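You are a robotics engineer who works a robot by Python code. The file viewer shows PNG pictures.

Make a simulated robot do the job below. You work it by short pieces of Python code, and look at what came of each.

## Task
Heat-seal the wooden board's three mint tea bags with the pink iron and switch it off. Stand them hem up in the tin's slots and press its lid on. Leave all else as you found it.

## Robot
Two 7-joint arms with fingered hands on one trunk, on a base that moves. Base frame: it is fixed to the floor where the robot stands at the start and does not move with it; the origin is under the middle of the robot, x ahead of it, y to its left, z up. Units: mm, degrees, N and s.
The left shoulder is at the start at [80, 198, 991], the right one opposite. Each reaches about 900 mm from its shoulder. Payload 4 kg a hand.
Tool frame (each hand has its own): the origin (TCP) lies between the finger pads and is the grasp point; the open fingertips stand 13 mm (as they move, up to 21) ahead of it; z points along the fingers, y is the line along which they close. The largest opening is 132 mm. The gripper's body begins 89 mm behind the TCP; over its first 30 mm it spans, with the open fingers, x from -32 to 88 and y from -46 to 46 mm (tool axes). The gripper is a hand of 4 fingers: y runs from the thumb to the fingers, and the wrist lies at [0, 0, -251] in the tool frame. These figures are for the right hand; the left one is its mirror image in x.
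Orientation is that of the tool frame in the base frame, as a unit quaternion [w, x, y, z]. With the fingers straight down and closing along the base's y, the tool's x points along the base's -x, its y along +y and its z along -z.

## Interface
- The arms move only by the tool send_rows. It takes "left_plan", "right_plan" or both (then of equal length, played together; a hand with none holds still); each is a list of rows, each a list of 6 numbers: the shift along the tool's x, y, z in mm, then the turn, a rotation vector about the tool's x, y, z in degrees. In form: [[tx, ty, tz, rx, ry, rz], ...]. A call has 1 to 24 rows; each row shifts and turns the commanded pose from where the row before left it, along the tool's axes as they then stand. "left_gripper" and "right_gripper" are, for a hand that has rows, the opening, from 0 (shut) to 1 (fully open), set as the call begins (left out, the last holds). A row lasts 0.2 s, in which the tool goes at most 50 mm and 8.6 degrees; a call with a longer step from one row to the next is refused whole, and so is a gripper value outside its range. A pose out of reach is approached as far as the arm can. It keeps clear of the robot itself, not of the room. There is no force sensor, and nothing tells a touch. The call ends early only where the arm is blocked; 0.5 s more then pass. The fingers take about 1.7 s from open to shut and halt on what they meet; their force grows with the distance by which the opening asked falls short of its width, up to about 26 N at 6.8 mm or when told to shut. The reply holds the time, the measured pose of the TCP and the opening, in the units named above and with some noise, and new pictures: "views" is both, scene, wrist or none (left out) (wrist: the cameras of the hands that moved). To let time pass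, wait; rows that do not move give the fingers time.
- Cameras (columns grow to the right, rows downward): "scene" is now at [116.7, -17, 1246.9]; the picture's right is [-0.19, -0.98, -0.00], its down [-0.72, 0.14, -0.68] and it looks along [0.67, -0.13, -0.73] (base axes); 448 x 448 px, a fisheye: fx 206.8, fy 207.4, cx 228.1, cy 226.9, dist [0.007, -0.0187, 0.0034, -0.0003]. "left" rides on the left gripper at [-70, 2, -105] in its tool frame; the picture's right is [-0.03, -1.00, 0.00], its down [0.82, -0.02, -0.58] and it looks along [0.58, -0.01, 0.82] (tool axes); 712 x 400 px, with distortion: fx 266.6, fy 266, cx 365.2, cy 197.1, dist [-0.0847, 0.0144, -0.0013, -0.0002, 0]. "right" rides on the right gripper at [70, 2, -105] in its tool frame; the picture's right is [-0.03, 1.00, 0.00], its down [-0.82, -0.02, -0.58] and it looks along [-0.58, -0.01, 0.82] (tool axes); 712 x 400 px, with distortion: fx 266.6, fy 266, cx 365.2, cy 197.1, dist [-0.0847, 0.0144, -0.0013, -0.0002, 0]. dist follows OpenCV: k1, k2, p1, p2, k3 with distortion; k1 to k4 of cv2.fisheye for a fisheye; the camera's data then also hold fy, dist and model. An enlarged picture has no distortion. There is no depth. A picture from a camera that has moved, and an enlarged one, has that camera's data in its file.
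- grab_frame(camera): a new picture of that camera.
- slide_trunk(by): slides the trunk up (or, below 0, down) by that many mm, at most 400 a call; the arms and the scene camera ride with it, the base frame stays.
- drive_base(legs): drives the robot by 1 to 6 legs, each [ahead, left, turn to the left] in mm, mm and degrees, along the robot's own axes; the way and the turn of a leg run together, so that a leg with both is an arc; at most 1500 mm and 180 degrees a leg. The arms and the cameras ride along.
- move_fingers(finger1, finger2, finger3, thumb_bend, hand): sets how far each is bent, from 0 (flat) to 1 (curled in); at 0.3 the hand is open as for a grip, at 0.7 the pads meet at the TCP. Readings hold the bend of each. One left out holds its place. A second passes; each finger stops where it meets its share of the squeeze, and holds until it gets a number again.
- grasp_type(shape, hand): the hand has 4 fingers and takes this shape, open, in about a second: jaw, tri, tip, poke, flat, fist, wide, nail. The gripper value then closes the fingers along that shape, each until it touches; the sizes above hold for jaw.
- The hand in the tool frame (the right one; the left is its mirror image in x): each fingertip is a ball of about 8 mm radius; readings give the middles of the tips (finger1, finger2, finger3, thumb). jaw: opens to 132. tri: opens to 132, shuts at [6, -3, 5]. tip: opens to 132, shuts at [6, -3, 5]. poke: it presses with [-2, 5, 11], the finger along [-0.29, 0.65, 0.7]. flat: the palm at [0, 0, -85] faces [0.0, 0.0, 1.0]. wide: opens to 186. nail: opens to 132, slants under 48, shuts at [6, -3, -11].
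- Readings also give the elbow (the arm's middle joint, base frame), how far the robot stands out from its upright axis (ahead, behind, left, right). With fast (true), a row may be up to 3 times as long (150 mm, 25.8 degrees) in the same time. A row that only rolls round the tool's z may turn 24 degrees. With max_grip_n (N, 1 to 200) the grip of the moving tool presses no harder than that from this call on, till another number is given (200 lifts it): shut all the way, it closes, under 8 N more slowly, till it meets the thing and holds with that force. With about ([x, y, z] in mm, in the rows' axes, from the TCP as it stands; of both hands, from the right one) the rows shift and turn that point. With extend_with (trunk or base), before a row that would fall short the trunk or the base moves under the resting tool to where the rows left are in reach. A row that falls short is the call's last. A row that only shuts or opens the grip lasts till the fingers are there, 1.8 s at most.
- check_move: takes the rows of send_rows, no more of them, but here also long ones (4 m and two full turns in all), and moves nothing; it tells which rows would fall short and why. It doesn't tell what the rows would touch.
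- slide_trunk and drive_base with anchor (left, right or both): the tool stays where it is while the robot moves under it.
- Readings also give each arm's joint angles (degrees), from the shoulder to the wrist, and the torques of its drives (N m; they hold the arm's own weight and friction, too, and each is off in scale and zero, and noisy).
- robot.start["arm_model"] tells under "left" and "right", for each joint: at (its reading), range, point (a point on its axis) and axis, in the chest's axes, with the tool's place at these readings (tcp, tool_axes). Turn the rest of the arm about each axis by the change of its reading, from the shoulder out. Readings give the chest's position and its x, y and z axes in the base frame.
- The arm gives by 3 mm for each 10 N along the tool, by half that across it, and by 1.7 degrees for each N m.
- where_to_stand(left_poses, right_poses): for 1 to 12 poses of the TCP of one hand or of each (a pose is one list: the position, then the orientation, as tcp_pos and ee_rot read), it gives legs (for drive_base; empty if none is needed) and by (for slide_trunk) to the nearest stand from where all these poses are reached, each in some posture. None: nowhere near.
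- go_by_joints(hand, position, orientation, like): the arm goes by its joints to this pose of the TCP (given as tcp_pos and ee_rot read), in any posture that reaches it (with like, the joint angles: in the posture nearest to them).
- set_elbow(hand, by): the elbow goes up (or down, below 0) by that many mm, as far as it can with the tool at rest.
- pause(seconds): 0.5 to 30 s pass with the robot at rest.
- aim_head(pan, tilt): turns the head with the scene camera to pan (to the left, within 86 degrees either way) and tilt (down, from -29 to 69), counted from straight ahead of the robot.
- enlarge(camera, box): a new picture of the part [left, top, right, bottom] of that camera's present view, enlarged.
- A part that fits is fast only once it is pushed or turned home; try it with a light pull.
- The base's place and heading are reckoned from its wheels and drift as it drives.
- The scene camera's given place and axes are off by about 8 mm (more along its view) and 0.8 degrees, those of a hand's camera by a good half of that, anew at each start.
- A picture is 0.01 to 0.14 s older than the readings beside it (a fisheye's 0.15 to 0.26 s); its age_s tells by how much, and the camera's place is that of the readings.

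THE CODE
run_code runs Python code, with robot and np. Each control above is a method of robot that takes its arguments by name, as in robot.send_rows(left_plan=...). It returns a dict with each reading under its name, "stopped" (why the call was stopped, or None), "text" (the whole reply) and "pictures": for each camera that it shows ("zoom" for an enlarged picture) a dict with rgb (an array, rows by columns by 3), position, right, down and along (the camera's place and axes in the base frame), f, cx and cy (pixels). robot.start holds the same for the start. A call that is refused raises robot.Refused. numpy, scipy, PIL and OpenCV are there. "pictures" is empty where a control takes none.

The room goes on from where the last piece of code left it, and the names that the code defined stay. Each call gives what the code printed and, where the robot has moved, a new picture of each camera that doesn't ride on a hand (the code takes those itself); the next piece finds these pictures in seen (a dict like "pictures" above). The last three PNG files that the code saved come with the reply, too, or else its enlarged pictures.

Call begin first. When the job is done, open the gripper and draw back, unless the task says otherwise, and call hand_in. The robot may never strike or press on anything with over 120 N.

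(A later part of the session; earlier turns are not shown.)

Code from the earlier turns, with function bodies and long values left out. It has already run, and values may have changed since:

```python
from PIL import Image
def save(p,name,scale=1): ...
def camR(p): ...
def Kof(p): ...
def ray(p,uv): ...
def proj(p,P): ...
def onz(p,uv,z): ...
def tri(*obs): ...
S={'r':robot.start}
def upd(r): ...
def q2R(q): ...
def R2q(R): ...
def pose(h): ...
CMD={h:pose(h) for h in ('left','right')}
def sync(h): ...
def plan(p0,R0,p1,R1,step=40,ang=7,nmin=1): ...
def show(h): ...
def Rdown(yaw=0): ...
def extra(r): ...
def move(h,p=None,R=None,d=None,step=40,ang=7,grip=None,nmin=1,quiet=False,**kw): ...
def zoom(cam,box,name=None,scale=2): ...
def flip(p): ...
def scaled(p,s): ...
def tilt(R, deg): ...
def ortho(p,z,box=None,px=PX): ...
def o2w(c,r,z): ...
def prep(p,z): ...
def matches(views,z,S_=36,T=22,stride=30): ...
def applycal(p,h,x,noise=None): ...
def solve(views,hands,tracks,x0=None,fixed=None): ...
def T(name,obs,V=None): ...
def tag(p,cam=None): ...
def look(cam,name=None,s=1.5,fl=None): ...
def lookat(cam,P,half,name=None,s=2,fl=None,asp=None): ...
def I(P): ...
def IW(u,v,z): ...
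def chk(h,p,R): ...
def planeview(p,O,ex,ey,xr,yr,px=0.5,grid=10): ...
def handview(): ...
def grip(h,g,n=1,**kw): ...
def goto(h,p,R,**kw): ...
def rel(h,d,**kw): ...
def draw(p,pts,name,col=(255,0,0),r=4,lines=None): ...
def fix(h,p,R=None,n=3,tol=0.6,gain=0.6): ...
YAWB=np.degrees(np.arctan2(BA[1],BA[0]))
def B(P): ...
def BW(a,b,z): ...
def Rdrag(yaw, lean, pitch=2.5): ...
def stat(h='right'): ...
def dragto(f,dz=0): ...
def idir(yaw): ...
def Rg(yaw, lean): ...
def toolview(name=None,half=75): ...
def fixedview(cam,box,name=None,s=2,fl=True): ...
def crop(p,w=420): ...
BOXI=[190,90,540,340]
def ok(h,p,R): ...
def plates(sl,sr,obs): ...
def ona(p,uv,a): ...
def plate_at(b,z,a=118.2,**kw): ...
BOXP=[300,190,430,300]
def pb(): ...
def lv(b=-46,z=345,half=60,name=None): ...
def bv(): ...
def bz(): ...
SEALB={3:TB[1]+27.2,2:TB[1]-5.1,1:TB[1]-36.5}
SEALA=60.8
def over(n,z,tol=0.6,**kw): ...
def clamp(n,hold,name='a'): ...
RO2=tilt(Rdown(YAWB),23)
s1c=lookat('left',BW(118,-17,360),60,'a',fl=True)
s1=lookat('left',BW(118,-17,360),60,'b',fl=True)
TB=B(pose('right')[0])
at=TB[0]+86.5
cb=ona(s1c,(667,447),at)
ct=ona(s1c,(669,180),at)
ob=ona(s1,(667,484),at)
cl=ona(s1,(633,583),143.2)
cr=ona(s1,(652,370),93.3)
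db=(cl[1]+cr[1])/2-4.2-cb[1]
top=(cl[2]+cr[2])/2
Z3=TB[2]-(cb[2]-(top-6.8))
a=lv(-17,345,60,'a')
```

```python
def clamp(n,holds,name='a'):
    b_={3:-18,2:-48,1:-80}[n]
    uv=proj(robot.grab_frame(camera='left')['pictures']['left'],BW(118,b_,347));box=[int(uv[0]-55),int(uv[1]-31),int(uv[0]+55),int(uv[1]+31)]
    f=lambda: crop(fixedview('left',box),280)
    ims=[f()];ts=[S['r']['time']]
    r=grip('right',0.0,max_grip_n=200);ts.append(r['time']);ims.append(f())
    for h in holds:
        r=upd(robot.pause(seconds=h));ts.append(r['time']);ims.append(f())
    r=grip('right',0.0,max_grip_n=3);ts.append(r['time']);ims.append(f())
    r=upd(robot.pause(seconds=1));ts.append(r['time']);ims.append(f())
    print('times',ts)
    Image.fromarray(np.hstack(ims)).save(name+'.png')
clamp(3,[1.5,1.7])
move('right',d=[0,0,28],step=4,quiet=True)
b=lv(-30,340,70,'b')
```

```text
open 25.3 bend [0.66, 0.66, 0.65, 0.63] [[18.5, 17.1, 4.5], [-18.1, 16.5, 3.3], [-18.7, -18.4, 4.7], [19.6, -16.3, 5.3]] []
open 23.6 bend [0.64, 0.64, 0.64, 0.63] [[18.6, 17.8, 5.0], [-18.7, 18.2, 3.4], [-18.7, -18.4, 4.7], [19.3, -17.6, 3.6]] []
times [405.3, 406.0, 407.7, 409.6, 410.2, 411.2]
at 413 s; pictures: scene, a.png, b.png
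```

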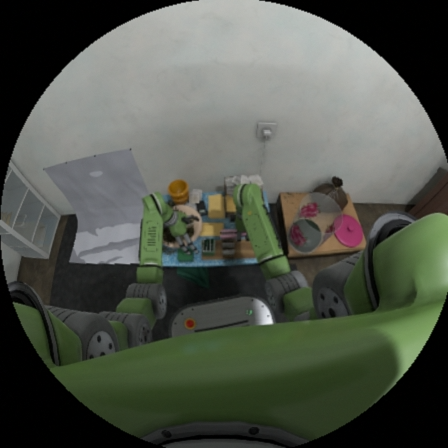

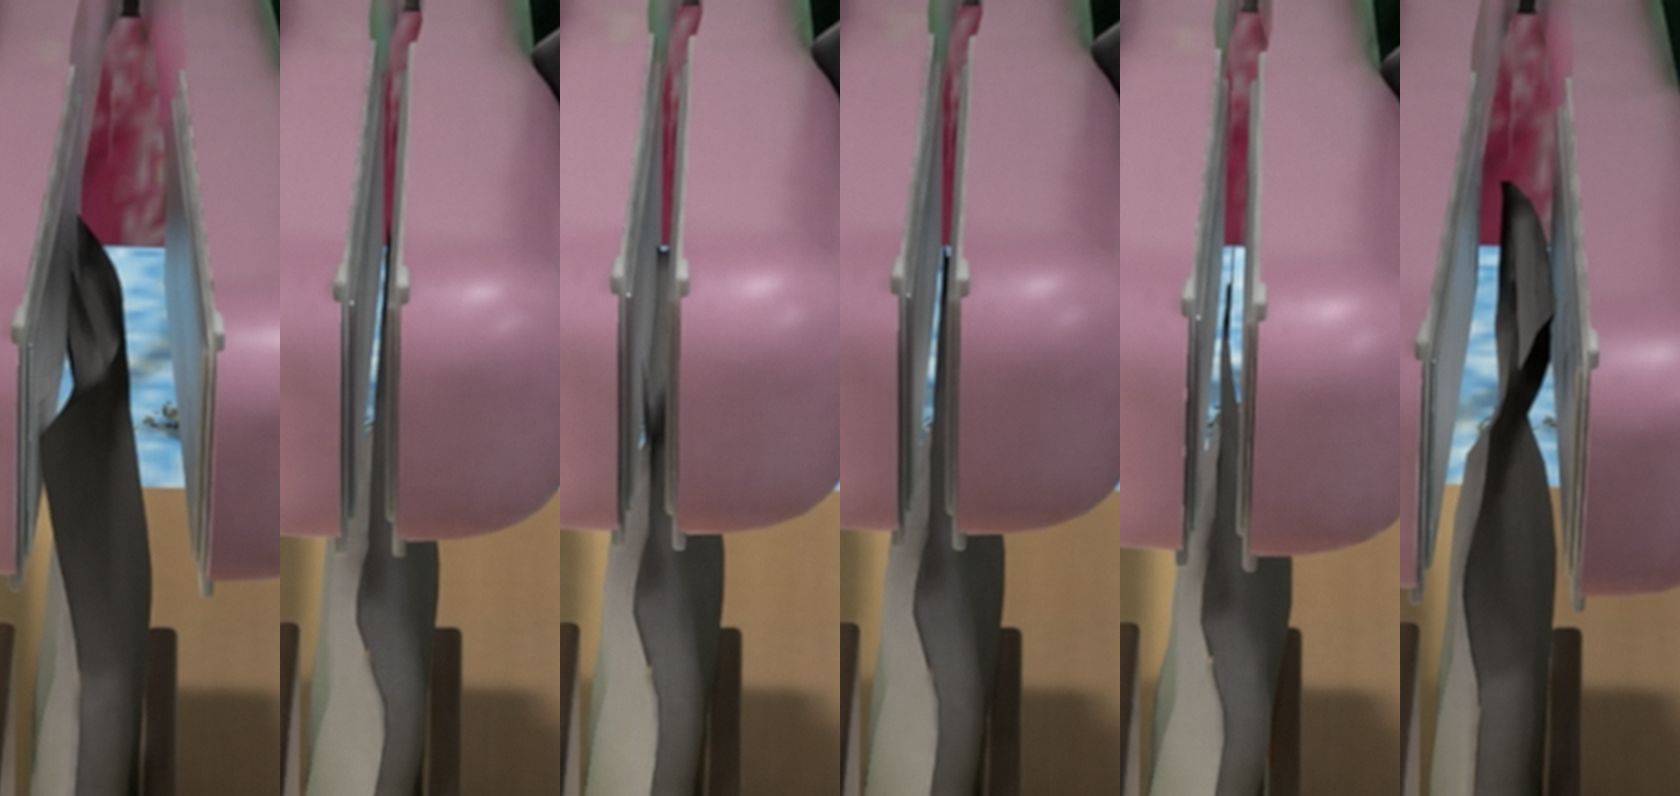

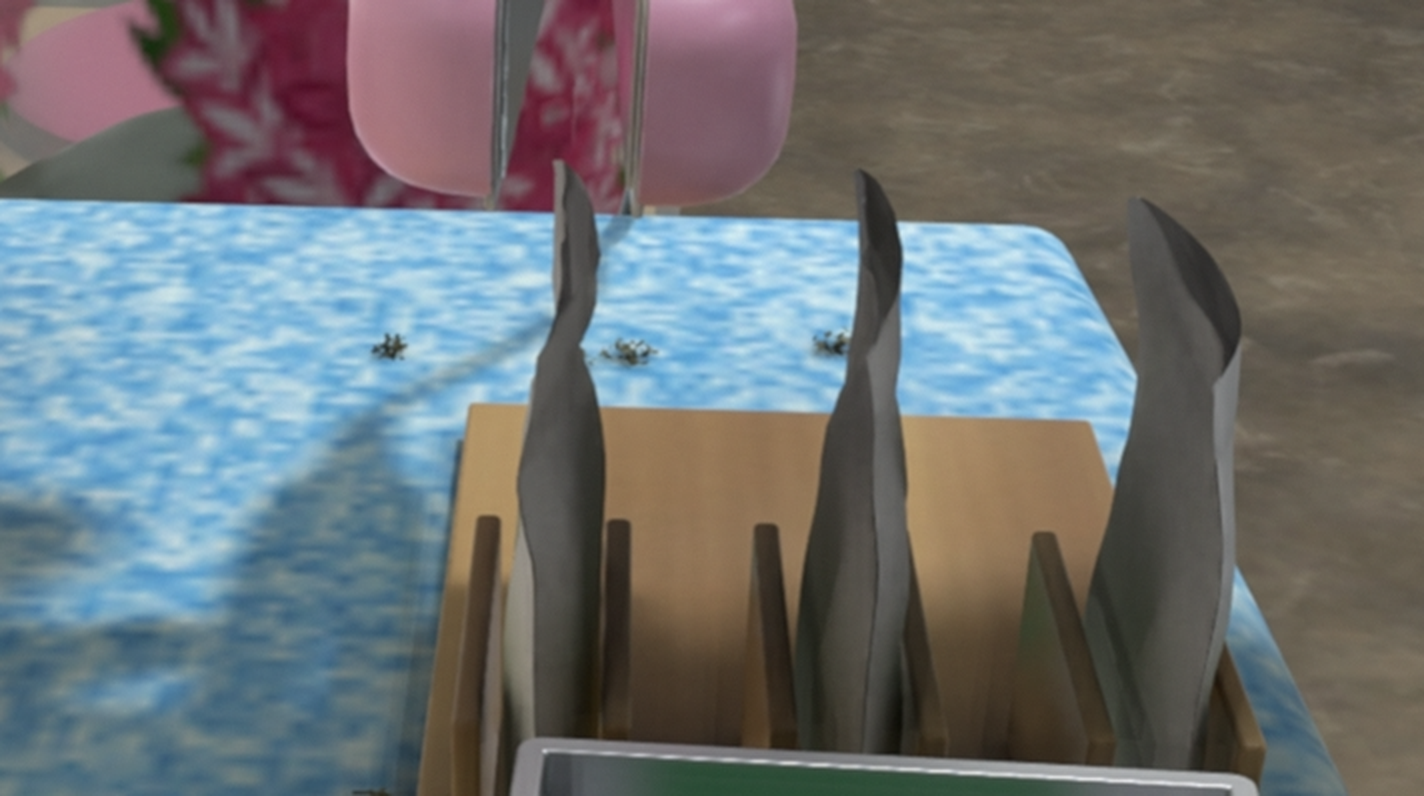

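```python
grip('right',0.0,max_grip_n=7)
move('right',BW(0,-10,405),step=10,quiet=True)
move('left',BW(200,-40,420),tilt(Rdown(YAWB),0),step=20,ang=5,quiet=True)
move('left',BW(130,-40,425),tilt(Rdown(YAWB),-20),step=20,ang=5,quiet=True)
a=lookat('left',BW(118,-44,345),62,'a',fl=True);print(B(a['position']))
move('left',BW(190,-110,405),tilt(Rdown(YAWB+50),5),step=20,ang=5,quiet=True)
b=lookat('left',BW(118,-35,340),62,'b',fl=True)
```

```text
open 24.4 bend [0.65, 0.65, 0.64, 0.63] [[18.1, 17.5, 4.9], [-18.1, 17.5, 4.4], [-16.9, -17.3, 3.2], [18.8, -17.5, 4.5]] []
['left hand out of reach, approached as far as the arm can: row 4 (row 4: the arm would meet the other arm; short by 18.0 mm and 5.0 degrees)', "left joints allow a turn about the tool's z of: [150.0, -200.0]"]
left t 417.8 pos [659.2 -69.6 423.2] err [0. 0. 0.] rot err [0. 0. 0.] open 131.6
Traceback (most recent call last):
  File "code86", line 5, in <module>
    move('left',BW(130,-40,425),tilt(Rdown(YAWB),-20),step=20,ang=5,quiet=True)
    ~~~~^^^^^^^^^^^^^^^^^^^^^^^^^^^^^^^^^^^^^^^^^^^^^^^^^^^^^^^^^^^^^^^^^^^^^^^
  File "code5", line 20, in move
    print(ex); sync(h); show(h); raise RuntimeError('move fell short')
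                                 ^^^^^^^^^^^^^^^^^^^^^^^^^^^^^^^^^^^^^
RuntimeError: move fell short
at 418 s; pictures: scene
```

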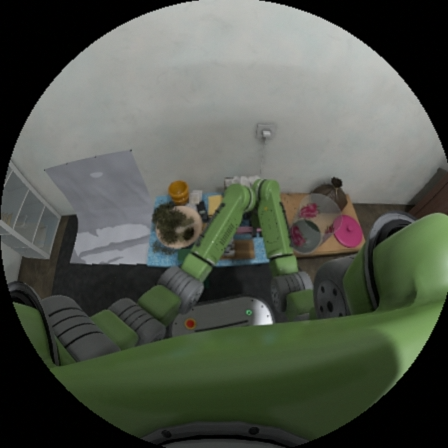

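```python
a=lookat('left',BW(118,-44,345),62,'a',fl=True);print(B(a['position']))
move('left',BW(210,-50,425),tilt(Rdown(YAWB),5),step=20,ang=5,quiet=True)
move('left',BW(190,-110,405),tilt(Rdown(YAWB+50),5),step=20,ang=5,quiet=True)
b=lookat('left',BW(118,-35,345),62,'b',fl=True)
```

```text
[189.6 -46.6 548. ]
at 422 s; pictures: scene, a.png, b.png
```

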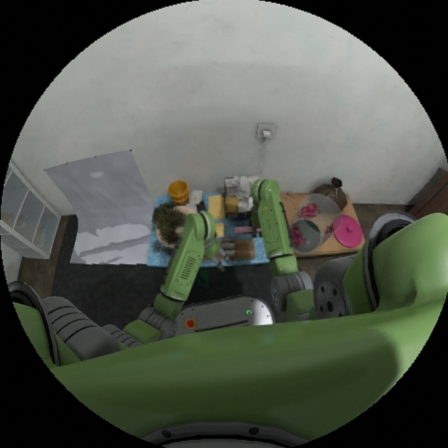

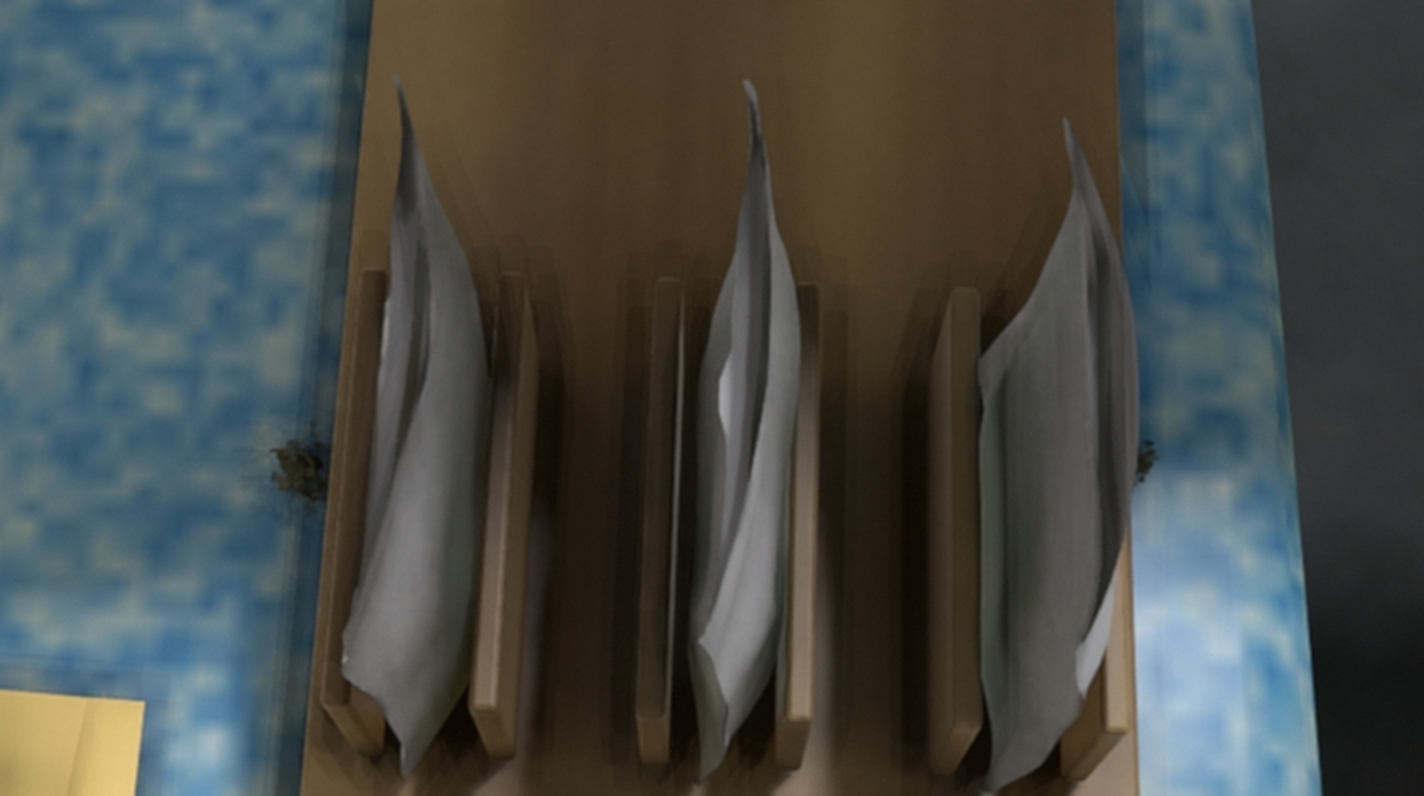

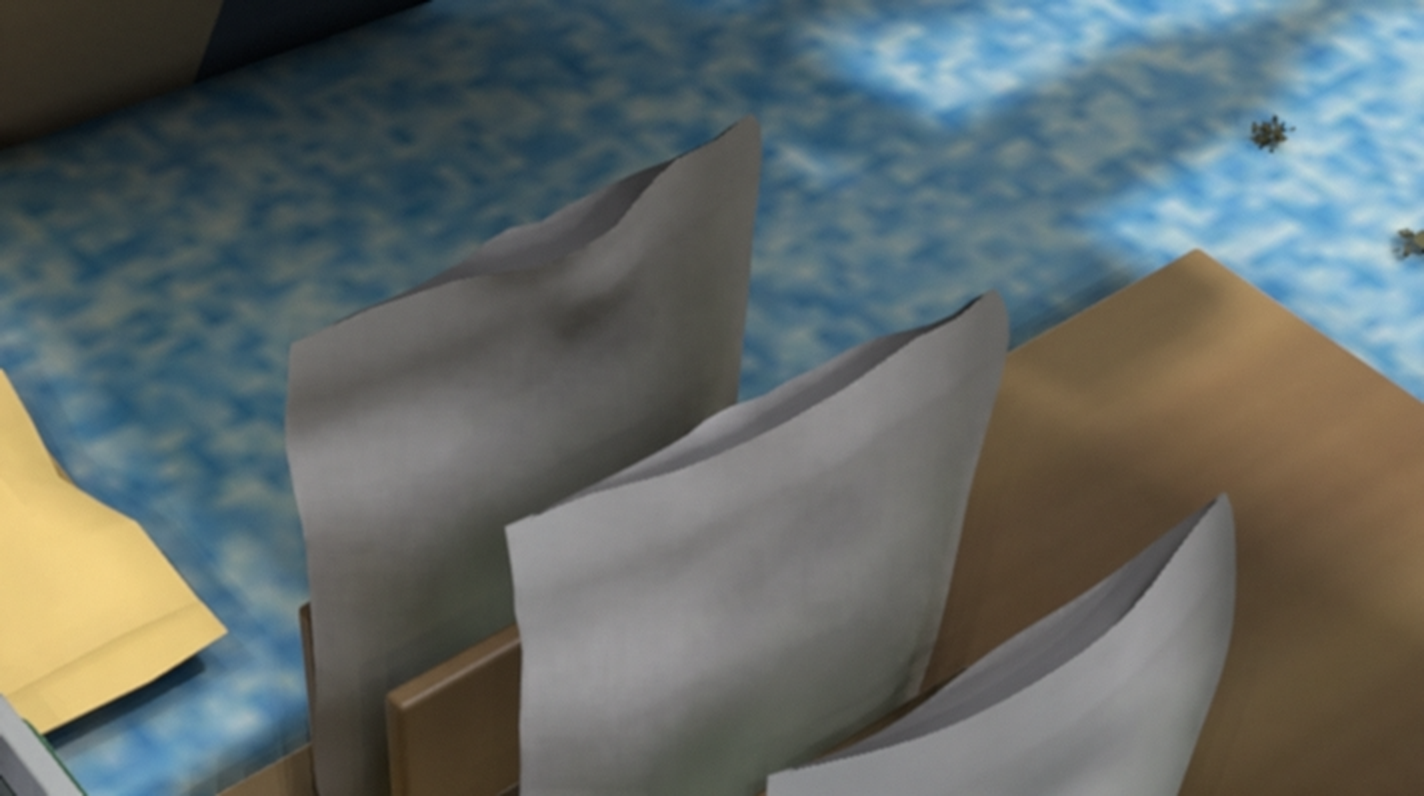

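```python
import inspect
stat()
look('left','l.png')
look('right','r.png')
p=lookat('left',BW(118,-45,340),60,'lz.png')
```

```text
pos [ 665.  -218.6  402.3] err [-0.6  2.8 -2.7] tips [[17.7, 18.1, 4.3], [-18.1, 17.5, 4.4], [-16.9, -17.3, 3.2], [18.8, -17.5, 4.5]] tq [0.12, 8.47, 11.41, 6.71, 0.01, -0.04, -0.01] open 26.2
at 422 s; pictures: l.png.png, r.png.png, lz.png.png
```

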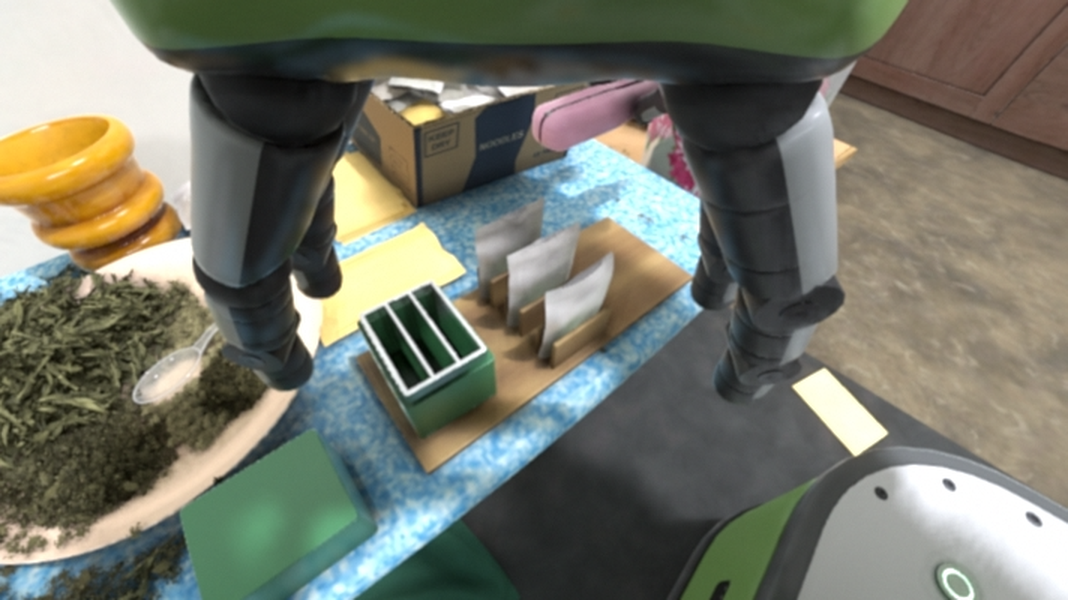

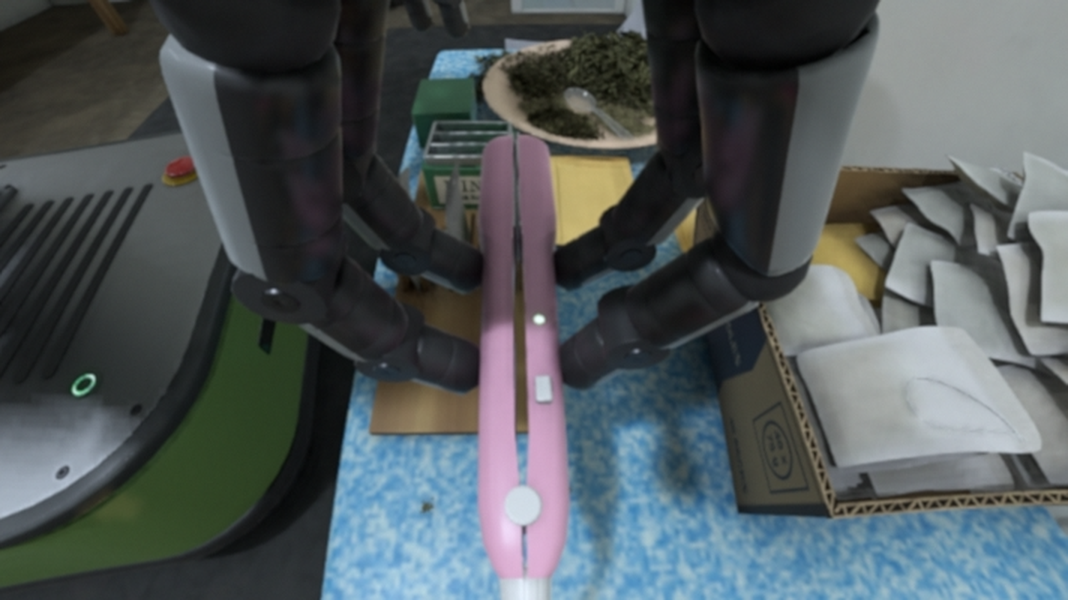

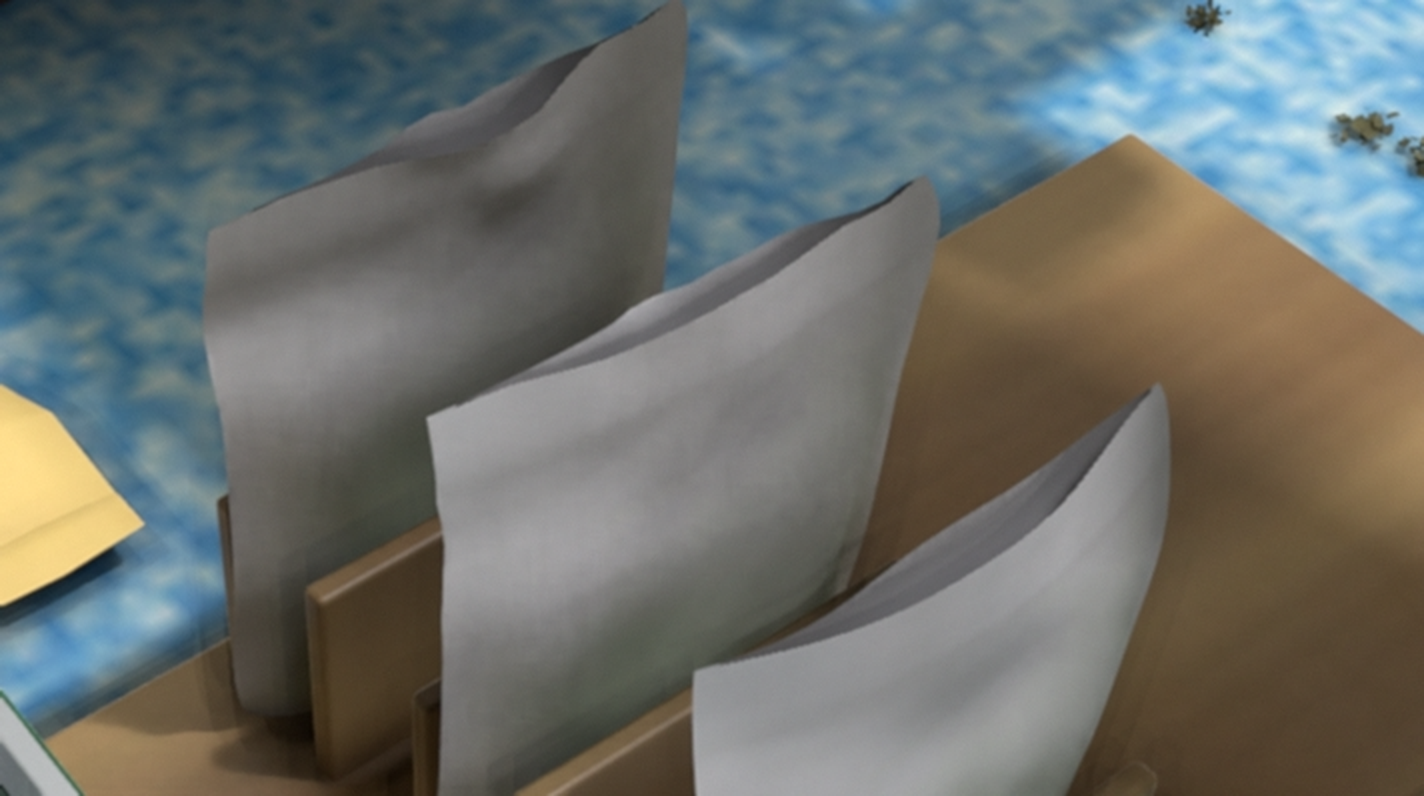

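```python
print(B(pose('right')[0]),B(pose('left')[0]))
move('right',BW(-75,-20,410),CMD['right'][1])
RL=Rdown(YAWB)
print(ok('left',BW(110,-46,390),RL))
move('left',BW(190,-80,410),RL)
move('left',BW(110,-47,392),RL)
p=robot.grab_frame(camera='left')['pictures']['left'];print(B(p['position']))
look('left','l')
p=lookat('left',BW(118,-45,350),45,'lz',fl=True)
```

```text
[  2.7 -11.  402.3] [ 192.2 -110.3  404.4]
["right joints allow a turn about the tool's z of: [230.0, -130.0]"]
right t 422.6 pos [ 644.1 -289.8  406.8] err [ 0.9  3.9 -3.2] rot err [-0.1 -0.  -0.2] open 26.2
(True, 'every row is in reach')
["left joints allow a turn about the tool's z of: [150.0, -200.0]"]
left t 424.8 pos [628.3 -20.5 409.7] err [ 0.   1.9 -0.3] rot err [ 0.1 -0.1 -0.2] open 131.6
["left joints allow a turn about the tool's z of: [160.0, -180.0]"]
left t 425.8 pos [ 645.2 -104.5  391.7] err [-2.3  2.3 -0.3] rot err [ 0.2  0.1 -0. ] open 131.6
[180.2 -51.6 496.4]
at 426 s; pictures: scene, l.png, lz.png
```

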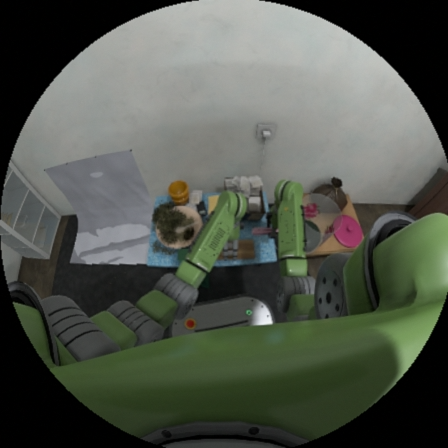

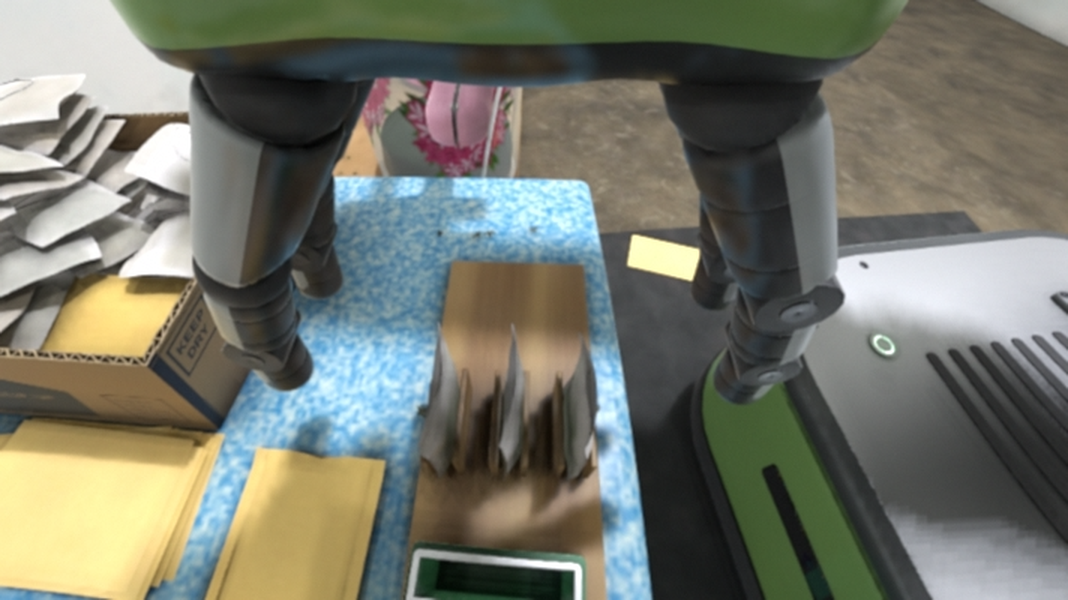

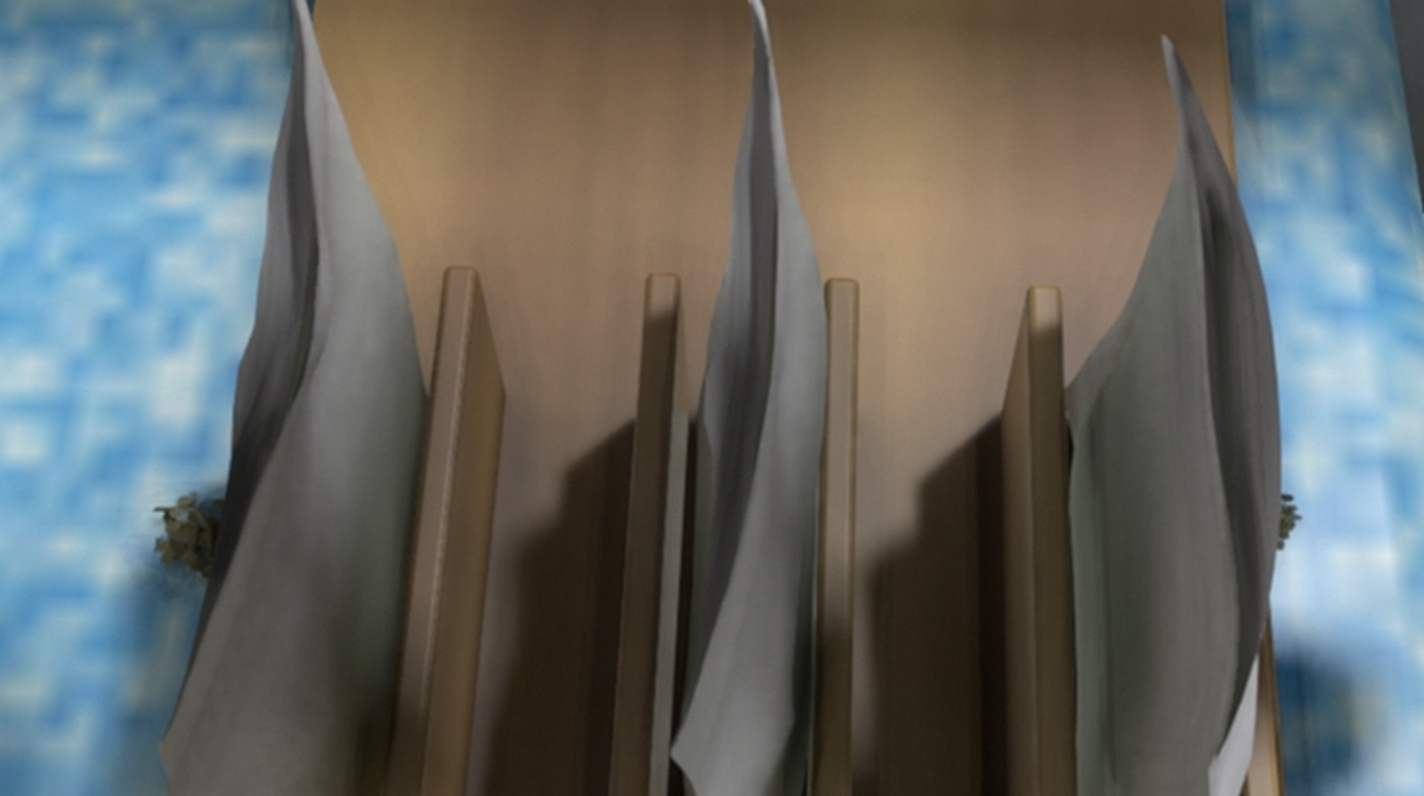

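```python
ims=[]
for n,b in [(3,-12.4),(2,-44.5),(1,-75.9)]:
    move('left',BW(85,b+3.5,388),RL,quiet=True)
    p=robot.grab_frame(camera='left')['pictures']['left'];print(B(p['position']))
    z=lookat('left',BW(118,b,349),55,None,fl=True)
    im=z['rgb'];H,W=im.shape[:2]
    c=im[:,W//2-230:W//2+230].astype(float)
    c=np.clip(255*(c/np.percentile(c,99))**0.7,0,255).astype(np.uint8)
    ims.append(c)
Image.fromarray(np.hstack(ims)).save('a.png')
```

```text
[152.9 -14.  491.2]
[152.8 -44.1 491.2]
[155.5 -76.5 492.1]
at 428 s; pictures: scene, a.png
```

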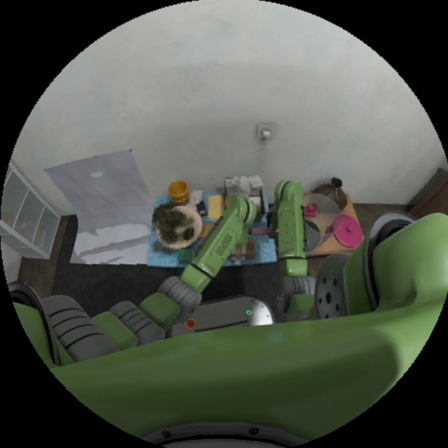

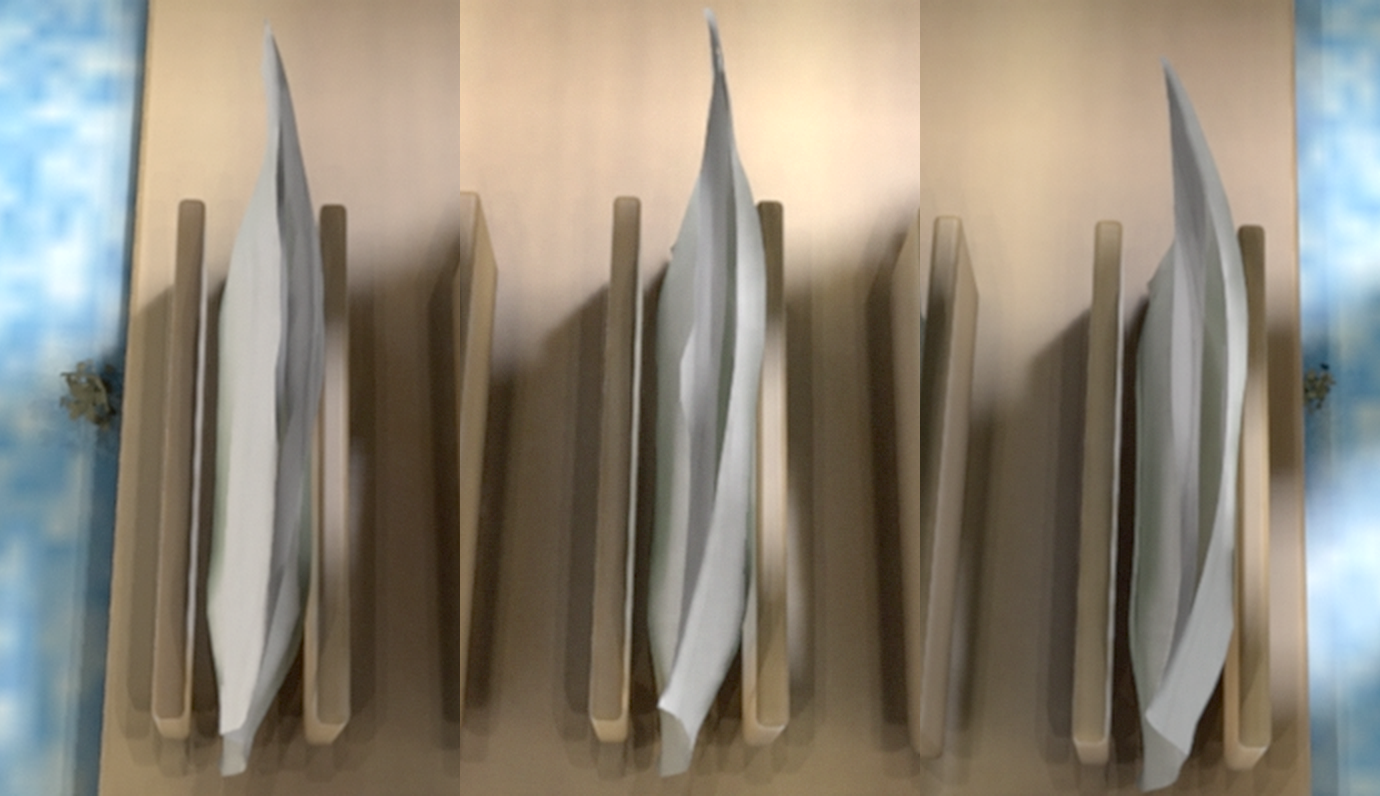

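```python
move('left',BW(150,-46,415),RL,quiet=True)
move('left',BW(266,-46,415),RO2,quiet=True)
move('left',BW(266,-44,376),RO2)
print(BOXI,BOXP)
im0=fixedview('right',BOXP)
r=grip('right',0.0,max_grip_n=200)
im1=fixedview('right',BOXP)
r=grip('right',0.0,max_grip_n=7)
over(2,384)
im2=lv(-46,355,60)
Image.fromarray(np.hstack([crop(im0,280),crop(im1,280)])).save('a.png')
save(im2,'b.png')
```

```text
["left joints allow a turn about the tool's z of: [130.0, -210.0]"]
left t 430.8 pos [677.3  46.7 376.3] err [0.8 0.2 0.3] rot err [-0.2  0.1 -0.2] open 131.6
[190, 90, 540, 340] [300, 190, 430, 300]
open 24.5 bend [0.65, 0.66, 0.65, 0.63] [[17.9, 16.5, 4.2], [-18.2, 15.6, 3.3], [-17.9, -16.8, 2.9], [19.3, -15.8, 2.8]] []
open 24.1 bend [0.65, 0.65, 0.64, 0.63] [[17.9, 16.5, 4.2], [-18.0, 16.7, 4.6], [-18.1, -18.3, 3.8], [19.3, -18.1, 4.0]] []
right at [ 637.3 -155.1  382.8] off [-0.1 -0.1 -1.2] rot [ 0.4 -0.3 -0. ]
B [ 60.7 -49.  382.8] want [ 60.8 -48.9 384. ]
at 436 s; pictures: scene, a.png, b.png
```

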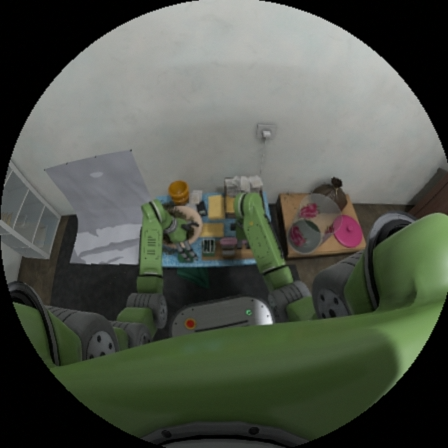

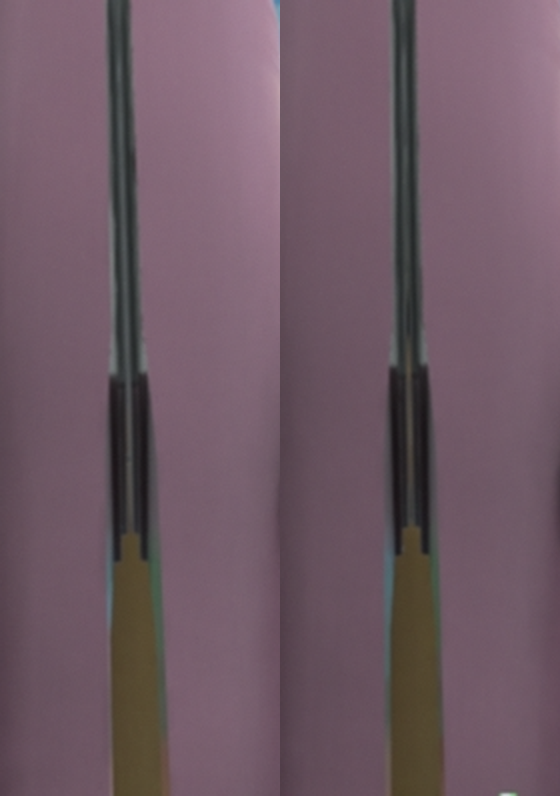

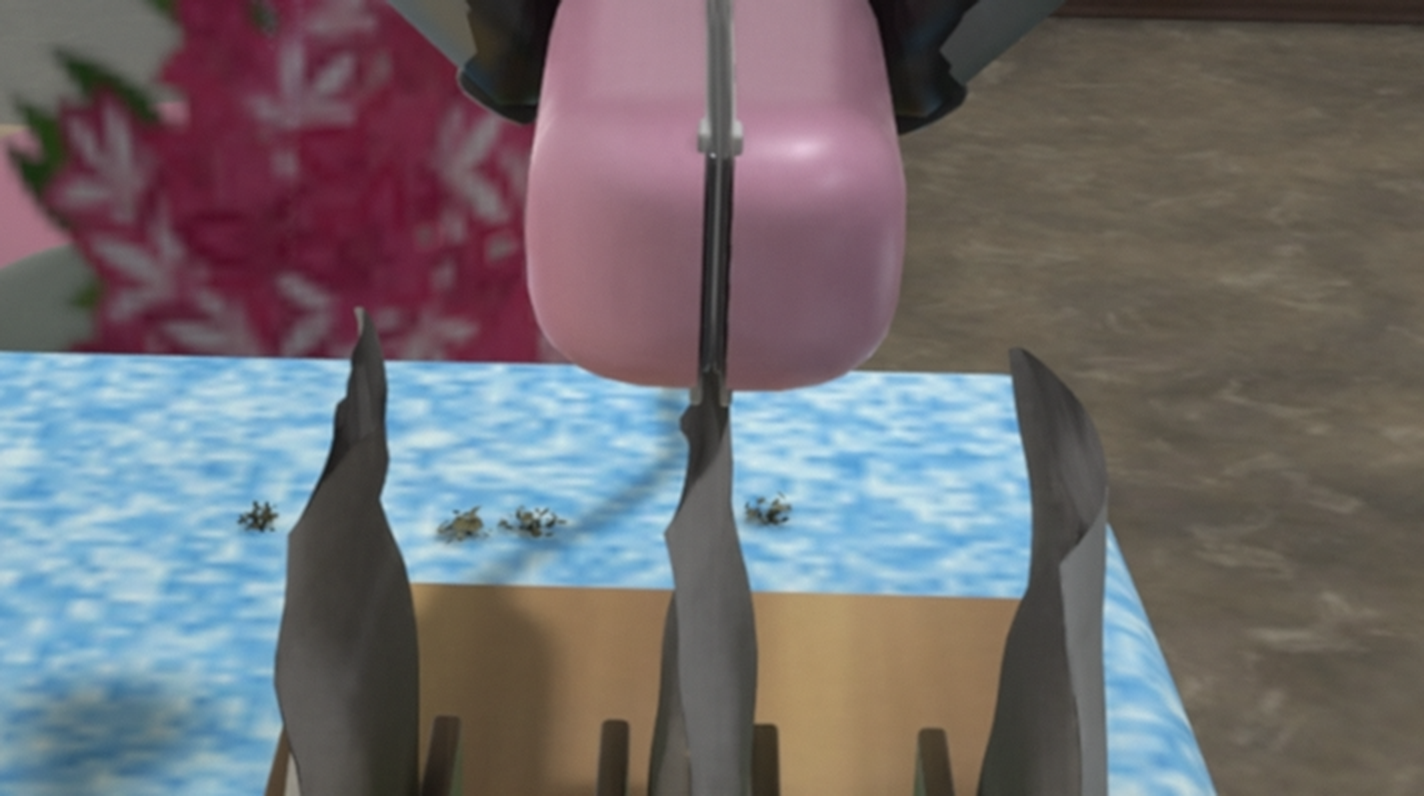

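```python
r=grip('right',0.0,max_grip_n=3);upd(robot.pause(seconds=1.0))
ims=[crop(lv(-46,352,60)['rgb'] if False else lv(-46,352,60),460)]
over(2,366,tol=1.0)
ims.append(crop(lv(-46,352,60),460))
Image.fromarray(np.hstack(ims)).save('a.png')
save(fixedview('right',BOXP),'b.png')
stat()
```

```text
open 25.1 bend [0.64, 0.64, 0.63, 0.63] [[17.7, 17.6, 5.1], [-17.5, 18.6, 4.7], [-17.5, -18.2, 5.2], [19.3, -18.1, 4.0]] []
right at [ 637.4 -155.4  366.3] off [-0.  -0.4  0.3] rot [-0.2 -0.1 -0. ]
B [ 60.4 -48.8 366.3] want [ 60.8 -48.9 366. ]
pos [ 637.4 -155.4  366.3] err [ 0.7  2.6 -3.1] tips [[17.8, 20.1, 5.1], [-18.4, 21.0, 4.6], [-17.9, -21.0, 4.9], [18.8, -19.7, 4.3]] tq [0.43, 7.83, 10.35, 6.35, 0.05, -0.07, -0.04] open 26.9
at 439 s; pictures: scene, a.png, b.png
```

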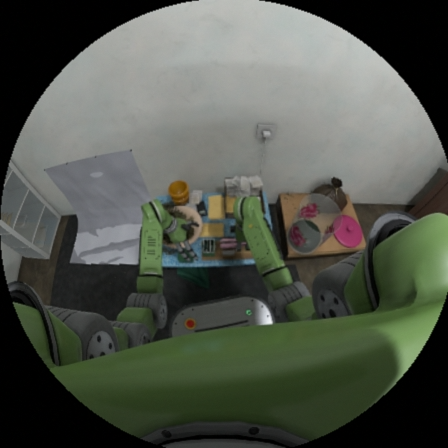

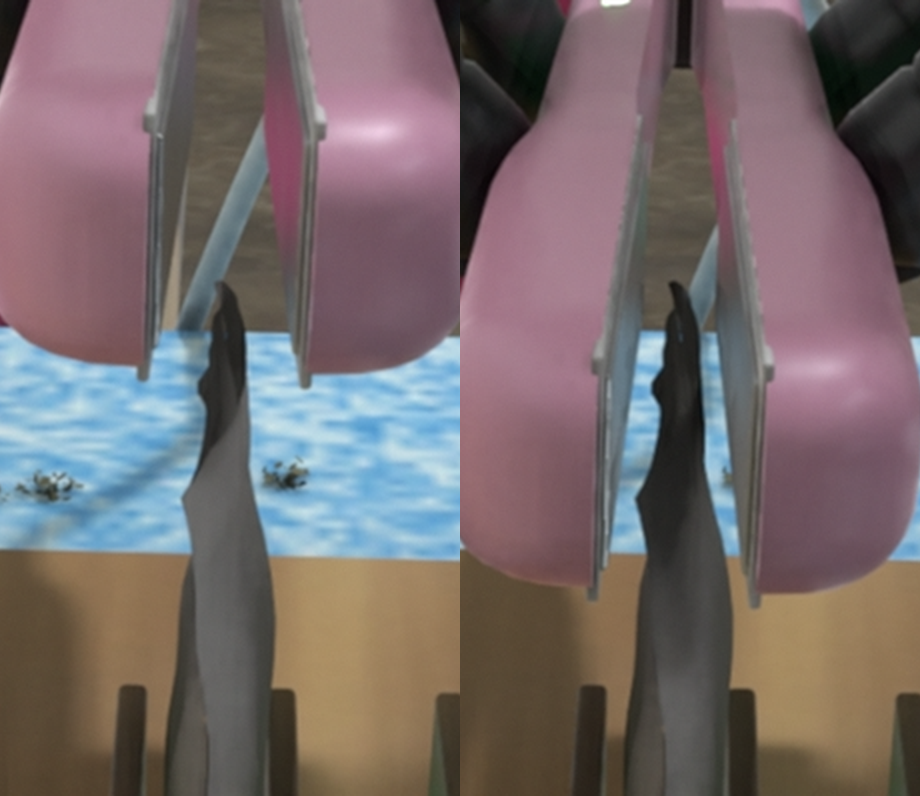

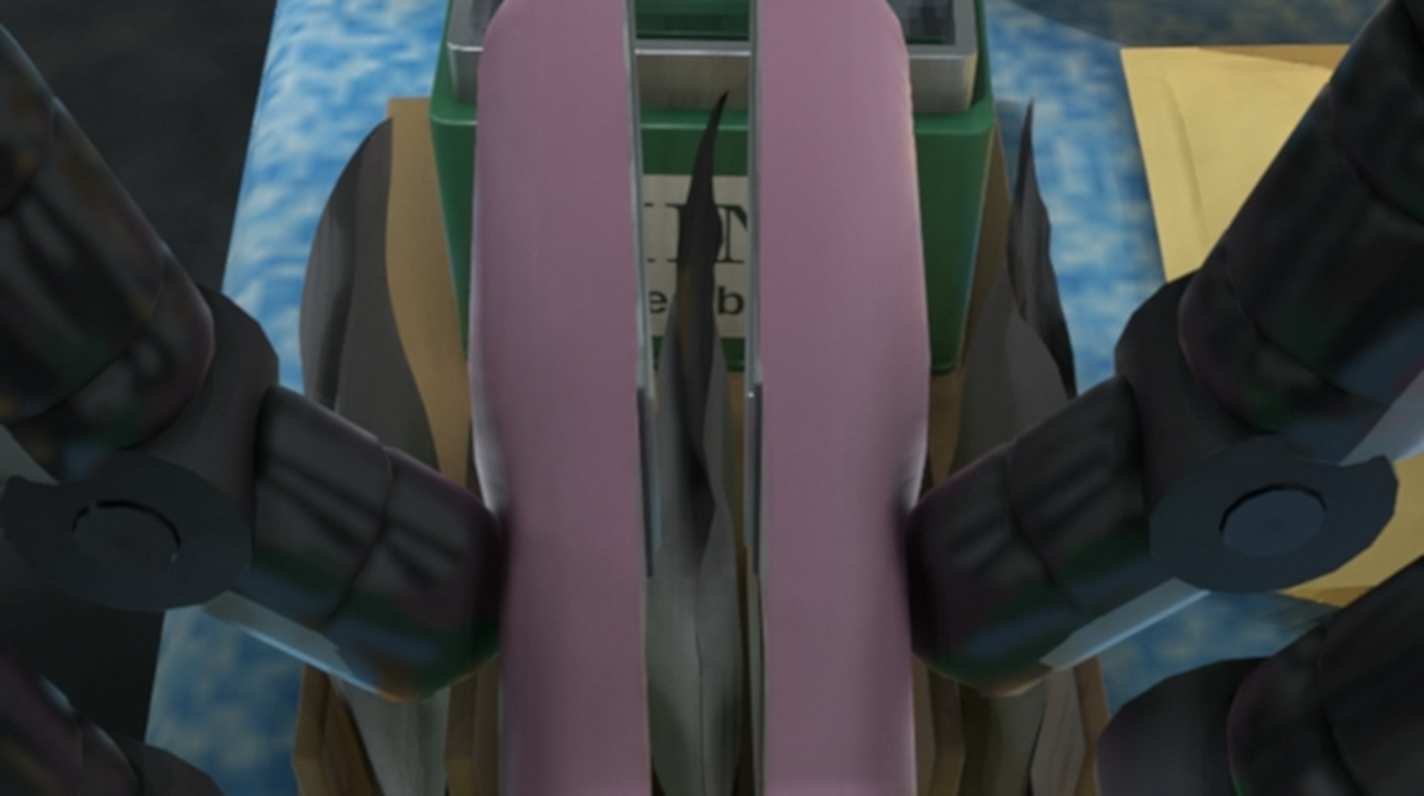

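```python
over(2,354,tol=0.8)
save(lv(-46,345,50),'a.png')
save(fixedview('right',BOXP),'b.png')
stat()
```

```text
right at [ 639.1 -154.4  353.6] off [ 1.7  0.6 -0.4] rot [ 0.3  0.1 -0. ]
B [ 61.6 -47.3 353.6] want [ 60.8 -48.9 354. ]
pos [ 639.1 -154.4  353.6] err [ 1.4  3.2 -4.1] tips [[17.8, 20.1, 5.1], [-18.4, 21.0, 4.6], [-17.9, -21.1, 4.1], [18.8, -19.7, 4.3]] tq [-0.18, 7.48, 10.37, 6.49, -0.06, 0.02, 0.05] open 27.2
at 441 s; pictures: scene, a.png, b.png
```

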